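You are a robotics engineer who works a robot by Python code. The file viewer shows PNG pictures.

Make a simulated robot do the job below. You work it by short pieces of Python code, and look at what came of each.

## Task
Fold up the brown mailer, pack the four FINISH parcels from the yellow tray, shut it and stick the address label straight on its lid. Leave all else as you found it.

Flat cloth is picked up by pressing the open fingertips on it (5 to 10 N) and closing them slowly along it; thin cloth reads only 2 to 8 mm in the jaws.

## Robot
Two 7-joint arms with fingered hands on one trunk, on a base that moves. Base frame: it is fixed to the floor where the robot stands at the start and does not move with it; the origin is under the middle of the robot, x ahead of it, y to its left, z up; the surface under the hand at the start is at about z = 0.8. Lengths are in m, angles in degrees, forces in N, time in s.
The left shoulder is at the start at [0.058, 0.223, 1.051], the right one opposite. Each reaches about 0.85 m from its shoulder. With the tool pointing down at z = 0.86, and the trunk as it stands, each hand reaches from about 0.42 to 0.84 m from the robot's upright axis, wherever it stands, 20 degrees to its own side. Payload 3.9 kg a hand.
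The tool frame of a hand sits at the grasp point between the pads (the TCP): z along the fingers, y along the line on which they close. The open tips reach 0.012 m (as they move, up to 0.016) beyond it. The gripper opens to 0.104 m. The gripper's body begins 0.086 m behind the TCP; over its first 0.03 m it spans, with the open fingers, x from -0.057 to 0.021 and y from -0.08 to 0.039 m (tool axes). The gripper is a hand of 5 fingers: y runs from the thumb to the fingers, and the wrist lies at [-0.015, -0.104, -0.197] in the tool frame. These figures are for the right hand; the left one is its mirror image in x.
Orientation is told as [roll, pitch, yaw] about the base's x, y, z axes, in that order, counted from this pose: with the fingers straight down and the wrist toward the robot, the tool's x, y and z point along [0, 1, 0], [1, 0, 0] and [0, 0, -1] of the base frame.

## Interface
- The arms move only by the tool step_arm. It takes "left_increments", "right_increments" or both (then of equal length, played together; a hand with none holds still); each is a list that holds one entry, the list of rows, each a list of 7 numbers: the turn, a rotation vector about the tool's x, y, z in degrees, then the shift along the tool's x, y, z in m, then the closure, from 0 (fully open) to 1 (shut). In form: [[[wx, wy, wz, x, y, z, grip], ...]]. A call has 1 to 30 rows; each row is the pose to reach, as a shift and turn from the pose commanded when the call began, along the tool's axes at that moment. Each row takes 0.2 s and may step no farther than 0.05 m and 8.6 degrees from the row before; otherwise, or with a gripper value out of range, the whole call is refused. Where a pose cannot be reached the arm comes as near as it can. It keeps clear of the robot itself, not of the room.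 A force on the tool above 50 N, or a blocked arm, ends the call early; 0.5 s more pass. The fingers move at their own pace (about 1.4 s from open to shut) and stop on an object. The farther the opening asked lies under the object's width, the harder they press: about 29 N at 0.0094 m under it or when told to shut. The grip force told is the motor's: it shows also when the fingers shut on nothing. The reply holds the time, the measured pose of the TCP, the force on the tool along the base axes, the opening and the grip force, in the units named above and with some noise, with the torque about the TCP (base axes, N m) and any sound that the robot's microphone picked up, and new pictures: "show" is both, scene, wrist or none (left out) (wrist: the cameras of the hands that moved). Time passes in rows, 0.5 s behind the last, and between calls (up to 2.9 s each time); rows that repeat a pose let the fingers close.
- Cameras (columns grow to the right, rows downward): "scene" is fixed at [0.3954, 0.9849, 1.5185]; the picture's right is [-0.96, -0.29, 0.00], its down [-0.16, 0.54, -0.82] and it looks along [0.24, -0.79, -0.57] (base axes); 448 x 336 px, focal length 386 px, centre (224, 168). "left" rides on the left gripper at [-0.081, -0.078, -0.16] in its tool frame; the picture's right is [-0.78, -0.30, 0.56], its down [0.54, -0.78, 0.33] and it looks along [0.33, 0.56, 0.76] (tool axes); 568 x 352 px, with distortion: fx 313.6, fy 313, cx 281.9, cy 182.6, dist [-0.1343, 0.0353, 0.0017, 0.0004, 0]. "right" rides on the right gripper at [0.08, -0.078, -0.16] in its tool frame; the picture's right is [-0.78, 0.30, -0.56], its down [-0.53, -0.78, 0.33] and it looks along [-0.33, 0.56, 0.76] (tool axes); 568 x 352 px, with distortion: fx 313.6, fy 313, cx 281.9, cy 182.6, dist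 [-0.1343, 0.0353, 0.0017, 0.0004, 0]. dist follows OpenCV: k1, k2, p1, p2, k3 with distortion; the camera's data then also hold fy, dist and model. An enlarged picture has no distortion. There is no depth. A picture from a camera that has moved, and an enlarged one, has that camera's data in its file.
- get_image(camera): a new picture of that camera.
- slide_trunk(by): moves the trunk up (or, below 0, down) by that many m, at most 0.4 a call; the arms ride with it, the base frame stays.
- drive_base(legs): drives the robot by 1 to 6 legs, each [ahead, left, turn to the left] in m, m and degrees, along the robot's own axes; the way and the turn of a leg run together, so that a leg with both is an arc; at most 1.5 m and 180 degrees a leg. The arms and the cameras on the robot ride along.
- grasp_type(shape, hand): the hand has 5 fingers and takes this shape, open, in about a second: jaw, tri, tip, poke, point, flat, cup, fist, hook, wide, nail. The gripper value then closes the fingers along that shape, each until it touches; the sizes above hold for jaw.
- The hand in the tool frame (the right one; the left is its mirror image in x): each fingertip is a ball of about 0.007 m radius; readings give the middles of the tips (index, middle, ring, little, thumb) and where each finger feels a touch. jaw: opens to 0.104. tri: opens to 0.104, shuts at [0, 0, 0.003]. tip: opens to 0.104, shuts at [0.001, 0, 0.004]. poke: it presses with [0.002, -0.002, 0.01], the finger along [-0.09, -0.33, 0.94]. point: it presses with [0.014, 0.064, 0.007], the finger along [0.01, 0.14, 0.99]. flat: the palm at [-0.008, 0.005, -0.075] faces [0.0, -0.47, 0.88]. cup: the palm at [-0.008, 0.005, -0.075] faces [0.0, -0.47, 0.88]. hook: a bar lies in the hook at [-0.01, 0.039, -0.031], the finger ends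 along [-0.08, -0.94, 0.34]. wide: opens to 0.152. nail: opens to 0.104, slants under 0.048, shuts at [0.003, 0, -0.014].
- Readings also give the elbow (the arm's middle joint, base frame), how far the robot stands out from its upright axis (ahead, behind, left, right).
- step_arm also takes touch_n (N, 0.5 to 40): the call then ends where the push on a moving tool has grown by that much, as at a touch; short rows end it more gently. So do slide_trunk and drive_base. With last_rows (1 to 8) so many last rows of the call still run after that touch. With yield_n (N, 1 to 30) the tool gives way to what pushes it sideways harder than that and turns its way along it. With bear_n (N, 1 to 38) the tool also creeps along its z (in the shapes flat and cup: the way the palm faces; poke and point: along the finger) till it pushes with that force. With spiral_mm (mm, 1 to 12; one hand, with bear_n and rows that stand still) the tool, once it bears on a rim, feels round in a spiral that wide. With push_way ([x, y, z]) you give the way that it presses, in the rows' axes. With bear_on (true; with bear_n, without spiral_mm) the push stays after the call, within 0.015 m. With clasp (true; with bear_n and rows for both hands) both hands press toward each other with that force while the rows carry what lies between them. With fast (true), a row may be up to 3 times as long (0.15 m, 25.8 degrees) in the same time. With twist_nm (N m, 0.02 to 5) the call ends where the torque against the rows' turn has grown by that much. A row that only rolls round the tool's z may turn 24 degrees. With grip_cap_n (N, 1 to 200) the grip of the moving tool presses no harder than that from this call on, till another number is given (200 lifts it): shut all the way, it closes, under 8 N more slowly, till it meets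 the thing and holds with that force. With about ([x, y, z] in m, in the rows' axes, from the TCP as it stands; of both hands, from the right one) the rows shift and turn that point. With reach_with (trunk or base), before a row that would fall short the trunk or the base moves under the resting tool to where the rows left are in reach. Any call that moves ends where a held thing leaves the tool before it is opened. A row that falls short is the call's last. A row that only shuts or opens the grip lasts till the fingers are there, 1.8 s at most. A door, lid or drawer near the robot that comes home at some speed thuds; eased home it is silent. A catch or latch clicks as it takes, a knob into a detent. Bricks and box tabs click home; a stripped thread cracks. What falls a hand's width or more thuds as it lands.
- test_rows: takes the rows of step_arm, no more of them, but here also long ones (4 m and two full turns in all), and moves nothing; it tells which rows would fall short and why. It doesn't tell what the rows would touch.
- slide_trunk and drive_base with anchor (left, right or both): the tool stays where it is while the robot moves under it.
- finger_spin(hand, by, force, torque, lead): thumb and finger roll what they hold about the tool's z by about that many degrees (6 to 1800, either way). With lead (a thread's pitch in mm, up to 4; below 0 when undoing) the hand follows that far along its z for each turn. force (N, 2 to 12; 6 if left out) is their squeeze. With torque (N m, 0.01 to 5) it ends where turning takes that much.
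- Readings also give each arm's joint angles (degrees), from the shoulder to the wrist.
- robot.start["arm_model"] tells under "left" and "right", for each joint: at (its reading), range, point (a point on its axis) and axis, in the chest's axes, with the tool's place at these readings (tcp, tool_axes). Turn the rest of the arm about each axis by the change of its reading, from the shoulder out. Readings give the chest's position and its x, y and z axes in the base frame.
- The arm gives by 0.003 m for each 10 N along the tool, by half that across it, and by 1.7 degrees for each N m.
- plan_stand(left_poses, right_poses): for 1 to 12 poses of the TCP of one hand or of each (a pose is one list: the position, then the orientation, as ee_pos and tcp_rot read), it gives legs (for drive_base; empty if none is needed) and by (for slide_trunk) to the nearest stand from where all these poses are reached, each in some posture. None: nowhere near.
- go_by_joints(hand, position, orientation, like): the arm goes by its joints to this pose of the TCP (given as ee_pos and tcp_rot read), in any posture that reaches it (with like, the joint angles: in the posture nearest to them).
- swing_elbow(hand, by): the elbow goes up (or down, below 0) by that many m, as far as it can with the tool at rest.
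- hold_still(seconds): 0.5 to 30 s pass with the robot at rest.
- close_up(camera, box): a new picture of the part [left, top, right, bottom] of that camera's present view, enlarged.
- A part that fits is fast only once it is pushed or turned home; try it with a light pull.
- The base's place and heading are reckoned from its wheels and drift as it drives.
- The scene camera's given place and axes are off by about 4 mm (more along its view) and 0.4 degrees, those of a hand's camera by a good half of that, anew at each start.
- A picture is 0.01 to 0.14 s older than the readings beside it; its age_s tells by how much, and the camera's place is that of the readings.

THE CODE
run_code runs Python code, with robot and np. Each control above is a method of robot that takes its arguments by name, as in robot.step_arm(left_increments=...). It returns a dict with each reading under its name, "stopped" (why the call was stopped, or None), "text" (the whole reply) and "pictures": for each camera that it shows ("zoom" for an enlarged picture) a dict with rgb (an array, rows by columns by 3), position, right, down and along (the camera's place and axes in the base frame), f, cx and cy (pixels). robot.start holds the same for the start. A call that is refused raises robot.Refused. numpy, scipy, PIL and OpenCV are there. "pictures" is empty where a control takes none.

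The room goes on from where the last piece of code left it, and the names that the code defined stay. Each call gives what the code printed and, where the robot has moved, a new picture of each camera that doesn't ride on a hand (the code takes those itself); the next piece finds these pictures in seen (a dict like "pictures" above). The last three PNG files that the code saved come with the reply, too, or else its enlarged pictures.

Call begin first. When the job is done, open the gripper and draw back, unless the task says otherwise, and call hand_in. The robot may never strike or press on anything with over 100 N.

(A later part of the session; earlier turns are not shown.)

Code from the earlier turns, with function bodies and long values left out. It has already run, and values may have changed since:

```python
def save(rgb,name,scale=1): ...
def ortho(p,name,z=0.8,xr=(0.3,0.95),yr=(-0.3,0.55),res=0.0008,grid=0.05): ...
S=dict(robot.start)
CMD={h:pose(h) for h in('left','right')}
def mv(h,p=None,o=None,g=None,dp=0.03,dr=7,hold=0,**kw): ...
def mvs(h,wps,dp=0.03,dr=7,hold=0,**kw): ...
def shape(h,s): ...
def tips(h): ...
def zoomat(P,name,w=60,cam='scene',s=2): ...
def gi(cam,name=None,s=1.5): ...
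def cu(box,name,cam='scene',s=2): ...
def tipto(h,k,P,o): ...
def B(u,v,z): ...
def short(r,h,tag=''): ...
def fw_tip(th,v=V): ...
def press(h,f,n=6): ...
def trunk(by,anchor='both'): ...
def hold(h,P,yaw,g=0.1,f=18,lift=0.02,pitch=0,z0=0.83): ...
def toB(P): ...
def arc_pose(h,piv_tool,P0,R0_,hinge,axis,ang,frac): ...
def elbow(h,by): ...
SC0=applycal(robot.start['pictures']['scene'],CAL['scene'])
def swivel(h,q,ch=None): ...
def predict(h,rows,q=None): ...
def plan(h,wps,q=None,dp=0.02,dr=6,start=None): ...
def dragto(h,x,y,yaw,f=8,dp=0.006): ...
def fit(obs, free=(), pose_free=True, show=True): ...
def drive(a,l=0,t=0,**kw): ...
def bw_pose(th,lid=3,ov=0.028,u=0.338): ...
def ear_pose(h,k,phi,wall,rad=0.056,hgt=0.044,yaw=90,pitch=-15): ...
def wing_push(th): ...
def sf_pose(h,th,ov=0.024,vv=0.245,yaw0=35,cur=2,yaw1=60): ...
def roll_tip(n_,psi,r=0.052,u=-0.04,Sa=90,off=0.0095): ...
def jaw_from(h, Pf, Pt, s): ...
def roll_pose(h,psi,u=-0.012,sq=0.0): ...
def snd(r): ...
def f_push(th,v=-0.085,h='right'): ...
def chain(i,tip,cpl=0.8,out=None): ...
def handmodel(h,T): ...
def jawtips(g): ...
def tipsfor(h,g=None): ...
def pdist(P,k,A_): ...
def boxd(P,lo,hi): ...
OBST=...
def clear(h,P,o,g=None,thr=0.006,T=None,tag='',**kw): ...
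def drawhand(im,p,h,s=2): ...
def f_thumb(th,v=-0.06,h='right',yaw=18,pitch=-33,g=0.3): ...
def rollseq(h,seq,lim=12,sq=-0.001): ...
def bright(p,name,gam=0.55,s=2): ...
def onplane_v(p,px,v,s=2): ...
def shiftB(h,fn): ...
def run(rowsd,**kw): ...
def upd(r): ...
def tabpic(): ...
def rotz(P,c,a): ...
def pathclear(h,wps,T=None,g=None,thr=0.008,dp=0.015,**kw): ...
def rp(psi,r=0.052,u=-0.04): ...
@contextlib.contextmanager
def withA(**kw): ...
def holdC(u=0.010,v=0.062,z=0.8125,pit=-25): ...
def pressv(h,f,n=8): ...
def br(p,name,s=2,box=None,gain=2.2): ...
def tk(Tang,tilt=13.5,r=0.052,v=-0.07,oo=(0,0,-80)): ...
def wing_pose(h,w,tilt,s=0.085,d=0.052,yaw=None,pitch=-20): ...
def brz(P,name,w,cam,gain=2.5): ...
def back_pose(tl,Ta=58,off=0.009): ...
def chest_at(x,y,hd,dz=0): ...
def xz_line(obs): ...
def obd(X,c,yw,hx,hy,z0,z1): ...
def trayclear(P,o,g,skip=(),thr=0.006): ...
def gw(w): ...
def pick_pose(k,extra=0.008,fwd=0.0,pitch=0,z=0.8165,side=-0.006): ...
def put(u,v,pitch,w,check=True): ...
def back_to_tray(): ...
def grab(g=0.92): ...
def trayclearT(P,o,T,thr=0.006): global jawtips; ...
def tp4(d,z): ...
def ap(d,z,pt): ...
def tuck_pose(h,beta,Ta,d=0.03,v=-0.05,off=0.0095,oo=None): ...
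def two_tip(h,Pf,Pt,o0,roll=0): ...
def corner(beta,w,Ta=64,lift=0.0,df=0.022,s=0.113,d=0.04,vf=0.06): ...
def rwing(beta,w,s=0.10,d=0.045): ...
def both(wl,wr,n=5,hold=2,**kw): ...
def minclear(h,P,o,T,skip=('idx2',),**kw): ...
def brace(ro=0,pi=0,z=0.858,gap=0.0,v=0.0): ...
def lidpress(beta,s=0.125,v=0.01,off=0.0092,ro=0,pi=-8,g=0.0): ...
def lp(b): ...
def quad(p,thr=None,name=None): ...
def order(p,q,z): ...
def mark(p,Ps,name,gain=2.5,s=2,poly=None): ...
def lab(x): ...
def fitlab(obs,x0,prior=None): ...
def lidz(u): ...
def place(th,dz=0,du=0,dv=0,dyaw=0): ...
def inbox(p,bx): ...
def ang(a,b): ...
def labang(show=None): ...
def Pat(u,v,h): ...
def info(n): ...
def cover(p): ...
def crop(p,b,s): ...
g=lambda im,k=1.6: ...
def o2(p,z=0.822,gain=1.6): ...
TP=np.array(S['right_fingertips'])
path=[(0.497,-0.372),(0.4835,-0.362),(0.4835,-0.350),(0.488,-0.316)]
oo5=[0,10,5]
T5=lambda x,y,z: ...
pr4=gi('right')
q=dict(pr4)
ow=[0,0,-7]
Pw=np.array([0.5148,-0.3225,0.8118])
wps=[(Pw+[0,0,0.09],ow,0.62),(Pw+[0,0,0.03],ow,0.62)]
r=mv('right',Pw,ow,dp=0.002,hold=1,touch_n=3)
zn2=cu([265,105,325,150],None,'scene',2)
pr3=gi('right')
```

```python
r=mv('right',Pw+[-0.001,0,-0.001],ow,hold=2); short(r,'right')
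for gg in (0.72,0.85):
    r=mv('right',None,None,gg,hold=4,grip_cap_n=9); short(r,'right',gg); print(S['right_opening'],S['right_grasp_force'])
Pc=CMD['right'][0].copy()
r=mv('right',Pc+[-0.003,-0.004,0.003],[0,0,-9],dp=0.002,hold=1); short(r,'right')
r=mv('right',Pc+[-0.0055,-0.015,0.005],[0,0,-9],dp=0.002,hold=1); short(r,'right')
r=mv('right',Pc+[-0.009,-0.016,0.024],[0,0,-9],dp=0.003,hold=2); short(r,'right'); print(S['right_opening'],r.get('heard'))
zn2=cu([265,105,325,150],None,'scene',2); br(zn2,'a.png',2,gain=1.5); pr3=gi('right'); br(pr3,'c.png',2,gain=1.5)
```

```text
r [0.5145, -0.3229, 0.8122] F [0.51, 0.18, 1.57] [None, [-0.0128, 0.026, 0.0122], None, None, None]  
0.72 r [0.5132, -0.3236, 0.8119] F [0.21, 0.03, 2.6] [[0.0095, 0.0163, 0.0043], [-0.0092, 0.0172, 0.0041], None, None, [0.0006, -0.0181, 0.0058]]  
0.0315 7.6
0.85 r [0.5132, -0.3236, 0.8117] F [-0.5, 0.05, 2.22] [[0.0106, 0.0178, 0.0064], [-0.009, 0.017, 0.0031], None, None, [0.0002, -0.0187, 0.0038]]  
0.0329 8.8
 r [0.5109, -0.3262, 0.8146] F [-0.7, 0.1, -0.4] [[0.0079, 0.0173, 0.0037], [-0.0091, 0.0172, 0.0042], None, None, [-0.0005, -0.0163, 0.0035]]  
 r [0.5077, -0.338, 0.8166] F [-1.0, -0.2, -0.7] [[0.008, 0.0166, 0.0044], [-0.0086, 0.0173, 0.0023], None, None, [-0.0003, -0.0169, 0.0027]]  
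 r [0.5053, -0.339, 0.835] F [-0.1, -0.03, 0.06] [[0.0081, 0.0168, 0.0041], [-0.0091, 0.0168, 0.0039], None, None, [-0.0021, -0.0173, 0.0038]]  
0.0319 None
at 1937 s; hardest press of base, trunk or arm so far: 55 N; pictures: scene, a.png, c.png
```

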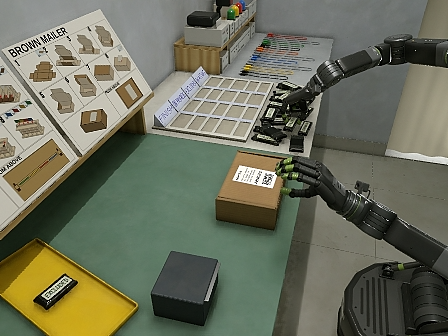

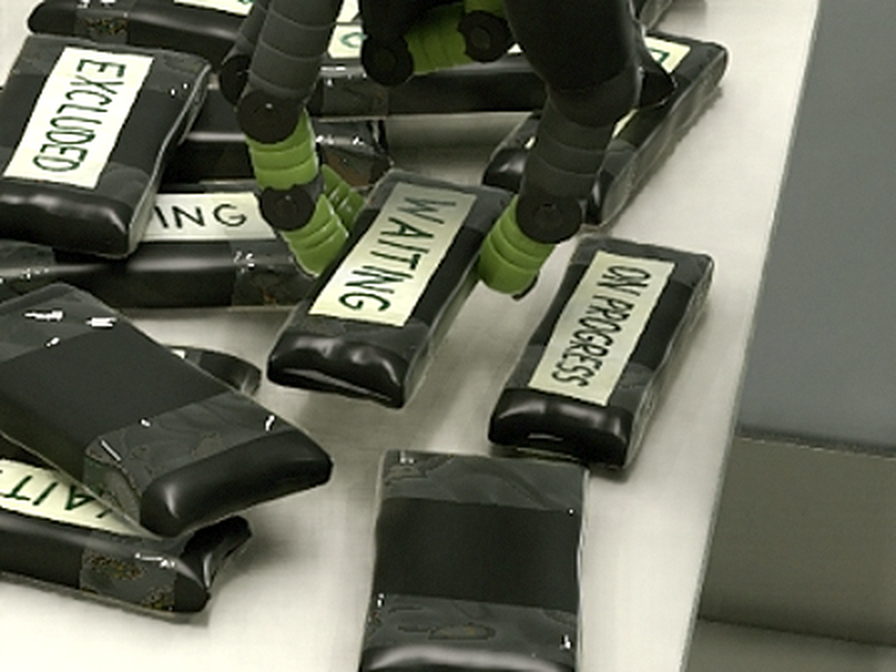

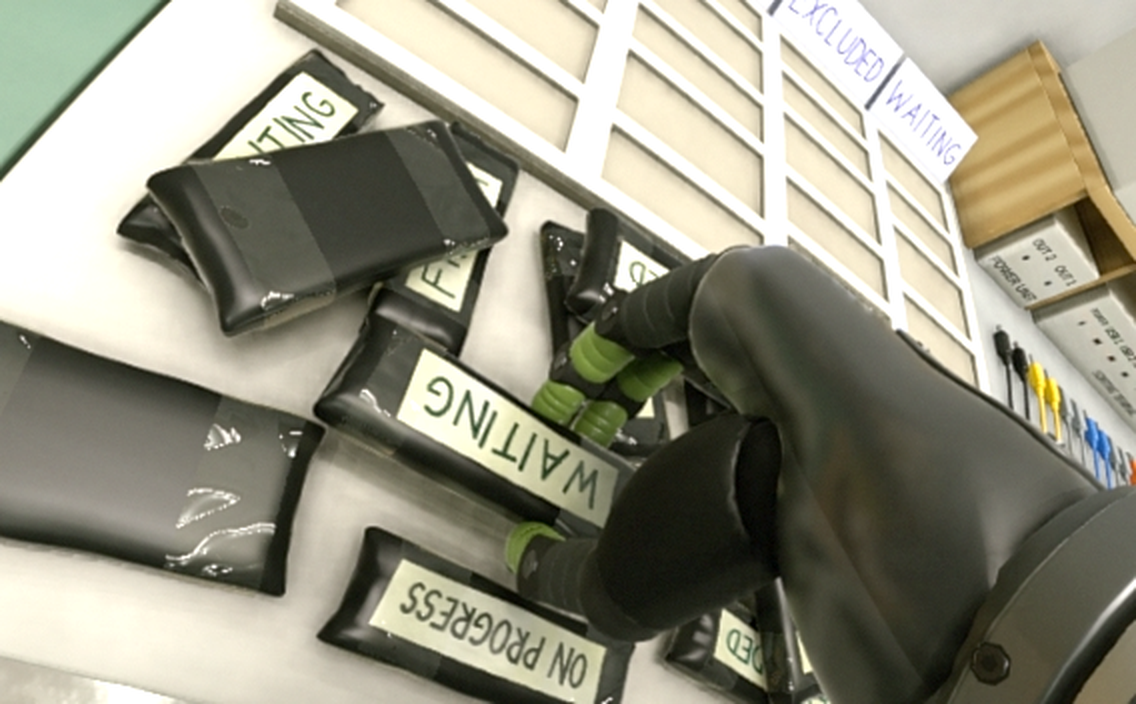

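```python
r=mvs('right',[(np.r_[0.503,-0.338,0.846],[0,0,-9]),(np.r_[0.4785,-0.3025,0.846],[0,0,9])],dp=0.006,dr=3); r=mv('right',None,None,hold=2); short(r,'right')
r=mv('right',np.r_[0.4785,-0.3025,0.822],None,dp=0.0015,touch_n=1.5); short(r,'right'); print(S['right_opening'])
zn2=cu([265,105,325,150],None,'scene',2); br(zn2,'a.png',2,gain=1.5); pr3=gi('right'); br(pr3,'c.png',2,gain=1.5)
```

```text
r [0.4785, -0.3018, 0.847] F [0.03, 0.22, -0.47] [[0.0089, 0.0176, 0.0041], [-0.009, 0.0166, 0.0039], None, None, [0.0002, -0.017, 0.0033]]  
 r [0.479, -0.3033, 0.8281] F [0.6, 0.5, 0.3] [[0.0076, 0.017, 0.0043], [-0.0091, 0.0175, 0.005], None, None, [-0.0003, -0.0185, 0.0031]] stopped in row 15 (right hand): the force on the tool changed by as much as was asked; the commanded pose now lies on the row's line, as far along as the tool got 
0.0315
at 1943 s; hardest press of base, trunk or arm so far: 55 N; pictures: scene, a.png, c.png
```

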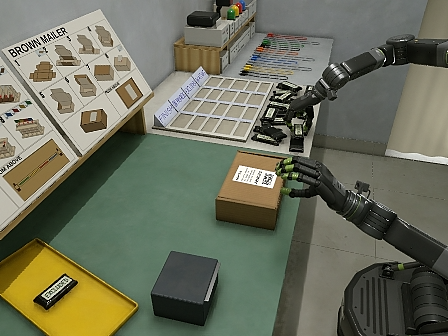

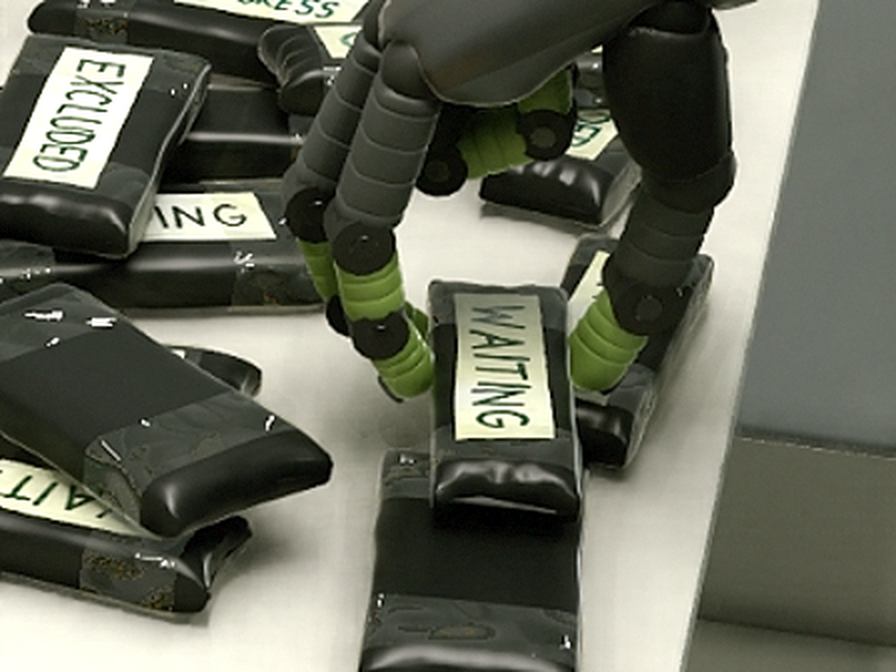

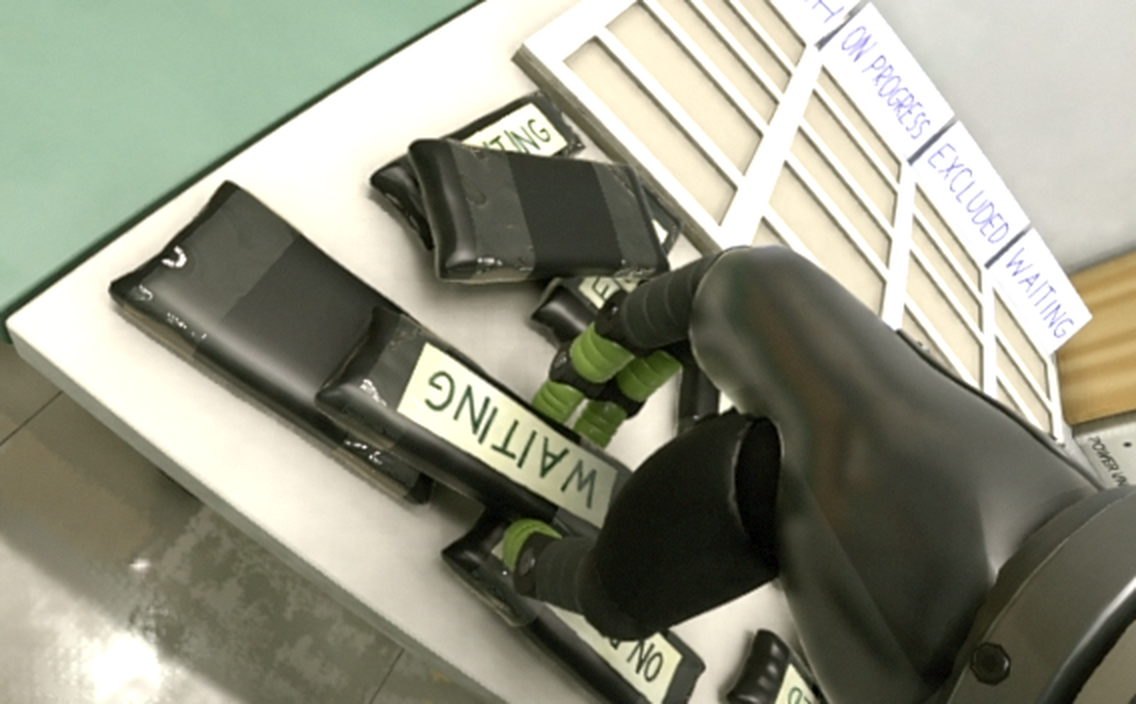

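```python
Pc=CMD['right'][0].copy()
r=mv('right',Pc+[0.001,0,0.0005],None,0.61,hold=5); short(r,'right'); print(S['right_opening'],r.get('heard'))
r=mv('right',Pc+[0.001,0,0.035],None,dp=0.004,hold=1); short(r,'right')
r=mvs('right',[(np.r_[0.50,-0.33,0.96],[0,0,15]),(np.r_[0.47,-0.42,1.10],[0,-20,5],0.0)],dp=0.025); r=mv('right',None,None,hold=2); short(r,'right')
pn=gi('scene'); zn=cu([240,80,340,155],None,'scene',2)
b=[245,78,325,153]; save(np.hstack([g(crop(SC0,b,8)),g(crop(pn,b,8))]),'a.png',1)
save(np.hstack([o2(SC0),o2(pn)]),'b.png',1); br(zn,'c.png',2,gain=1.5)
```

```text
r [0.4794, -0.3033, 0.8283] F [-0.05, 0.13, 0.08] None  
0.0404 None
 r [0.4786, -0.303, 0.8639] F [0.0, 0.1, 0.6] None  
 r [0.4715, -0.4211, 1.099] F [-0.05, -0.22, 0.08] None
at 1951 s; hardest press of base, trunk or arm so far: 55 N; pictures: scene, t.png, b.png, c.png
```

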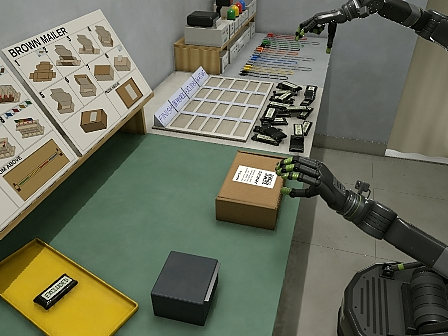

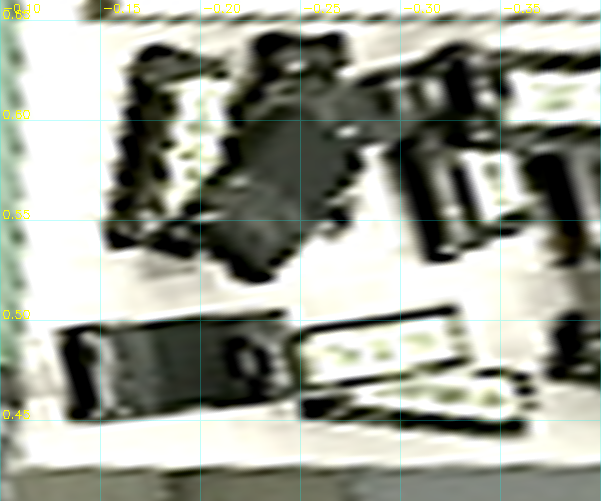

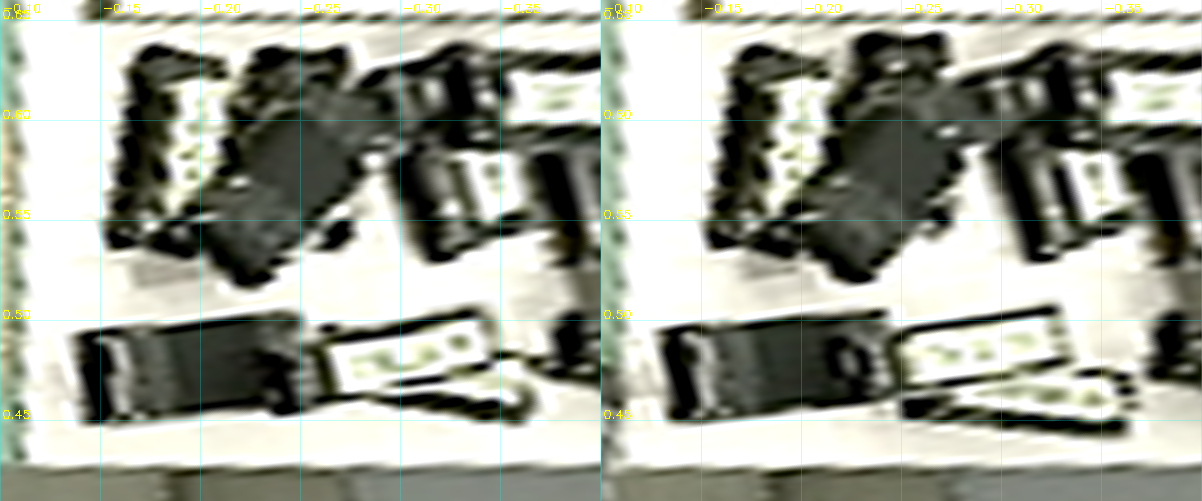

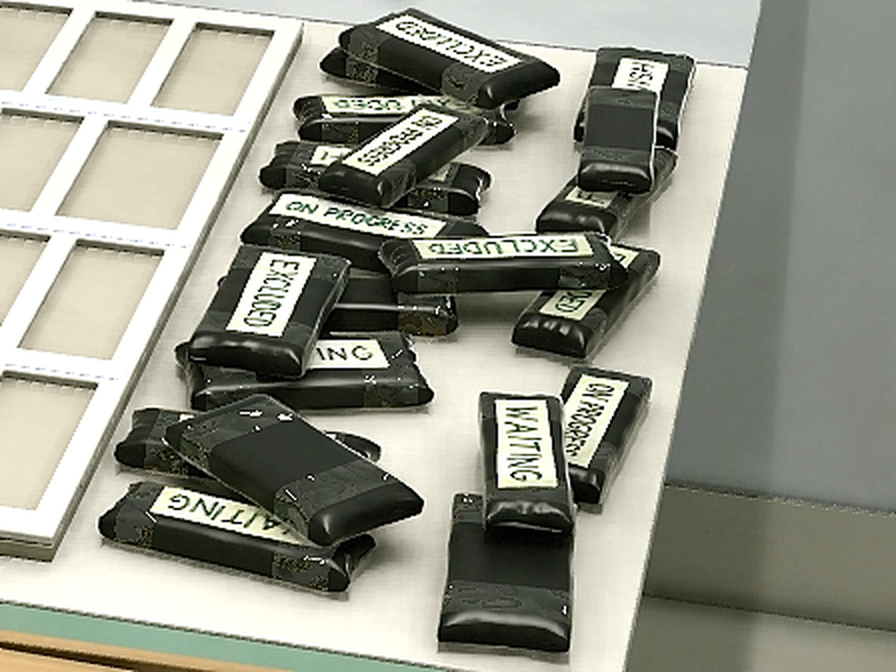

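```python
shape('right','jaw')
wL_=[(np.r_[0.43,0.27,1.0],[0,-76,0],0.0)]; plan('left',wL_)
r=mvs('left',wL_,dp=0.015); r=mv('left',None,None,hold=4); short(r,'left'); print(S['left_opening'],S['right_opening'],S['left_joint angles'])
r=upd(robot.hold_still(seconds=10))
pn=gi('scene'); save(np.hstack([SC0['rgb'],pn['rgb']]),'a.png',1.6)
zs=zoomat(B(0,0,0.86),None,110,'scene'); br(zs,'b.png',2,gain=1.3)
save(np.hstack([g(crop(SC0,[0,180,240,336],3),1.2),g(crop(pn,[0,180,240,336],3),1.2)]),'c.png',1)
```

```text
plan left err 0.0000 margin 19 at 2/3 [-15, 40, 5, 125, -84, -22, 118] elbow zmin 0.888 wrist zmin 0.935 end q [-15, 40, 5, 125, -84, -22, 118] elbow [-0.07  0.37  0.9 ]
 l [0.4313, 0.2689, 0.9996] F [0.07, 0.18, 0.04] None  
0.0989 0.0991 [-14.2, 39.7, 4.4, 124.7, -83.4, -22.0, 117.5]
at 1967 s; hardest press of base, trunk or arm so far: 55 N; pictures: scene, a.png, b.png, c.png
```

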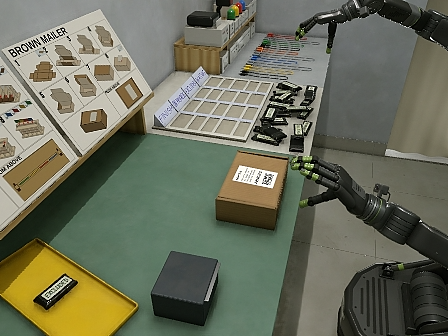

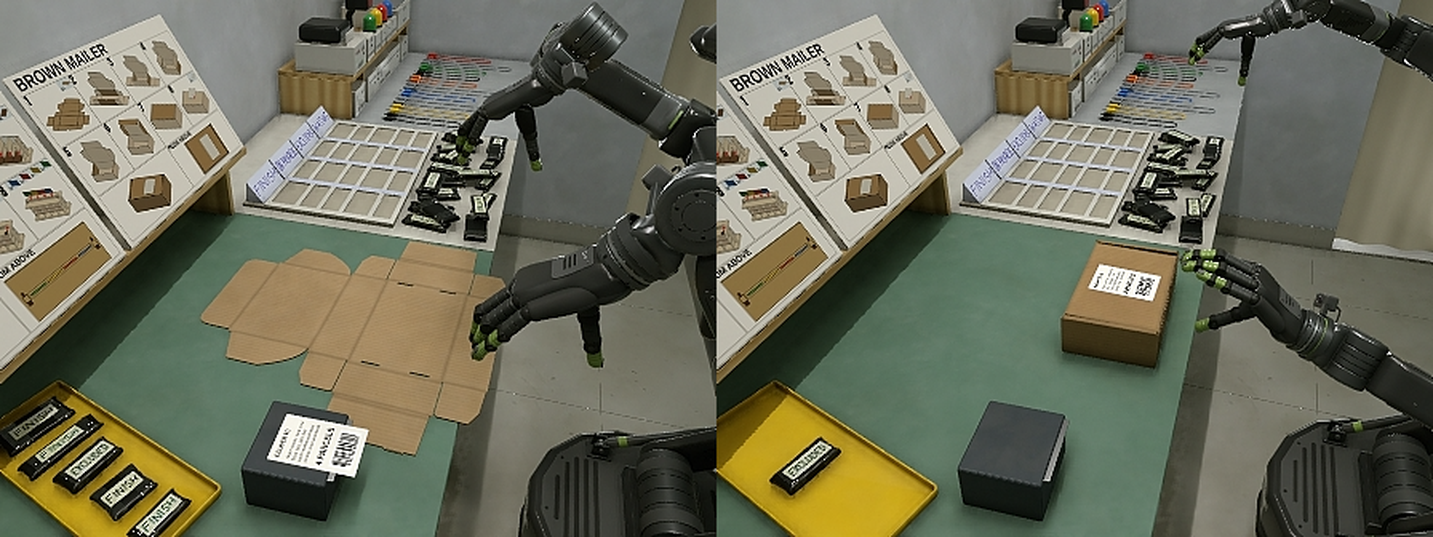

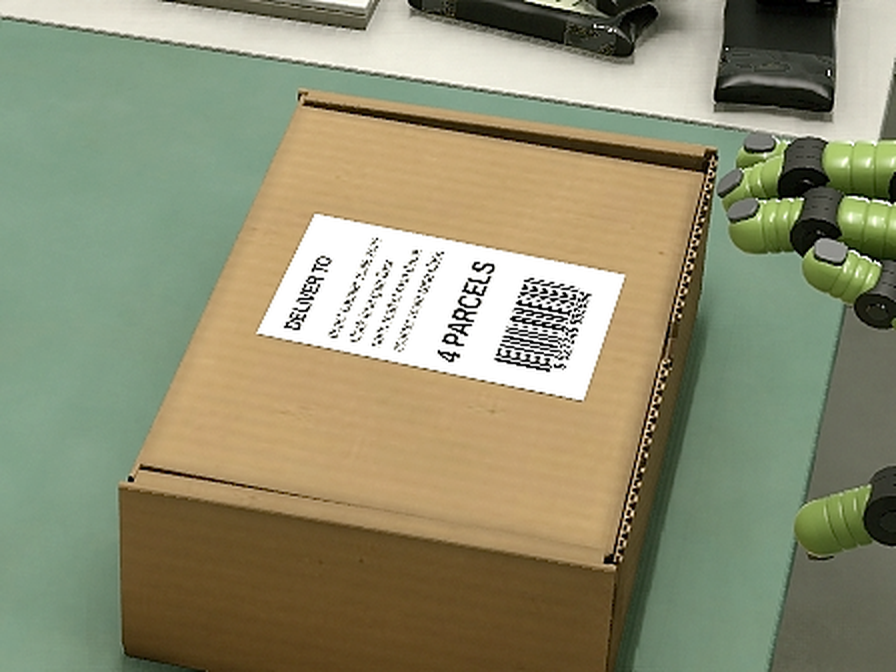

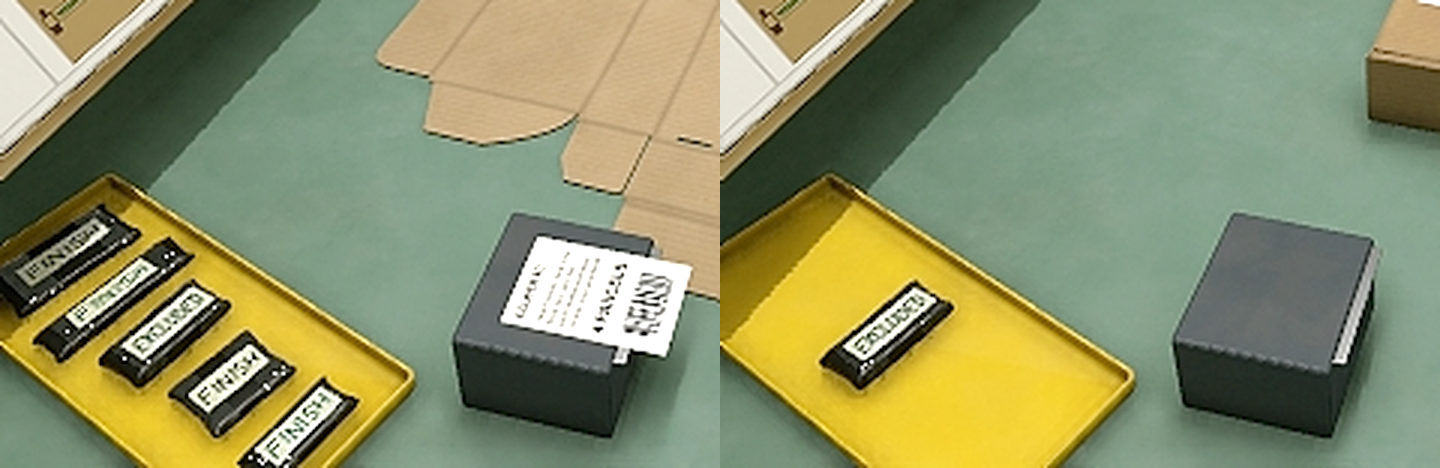

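Request:
hand_in()

```text
Handed in.
```

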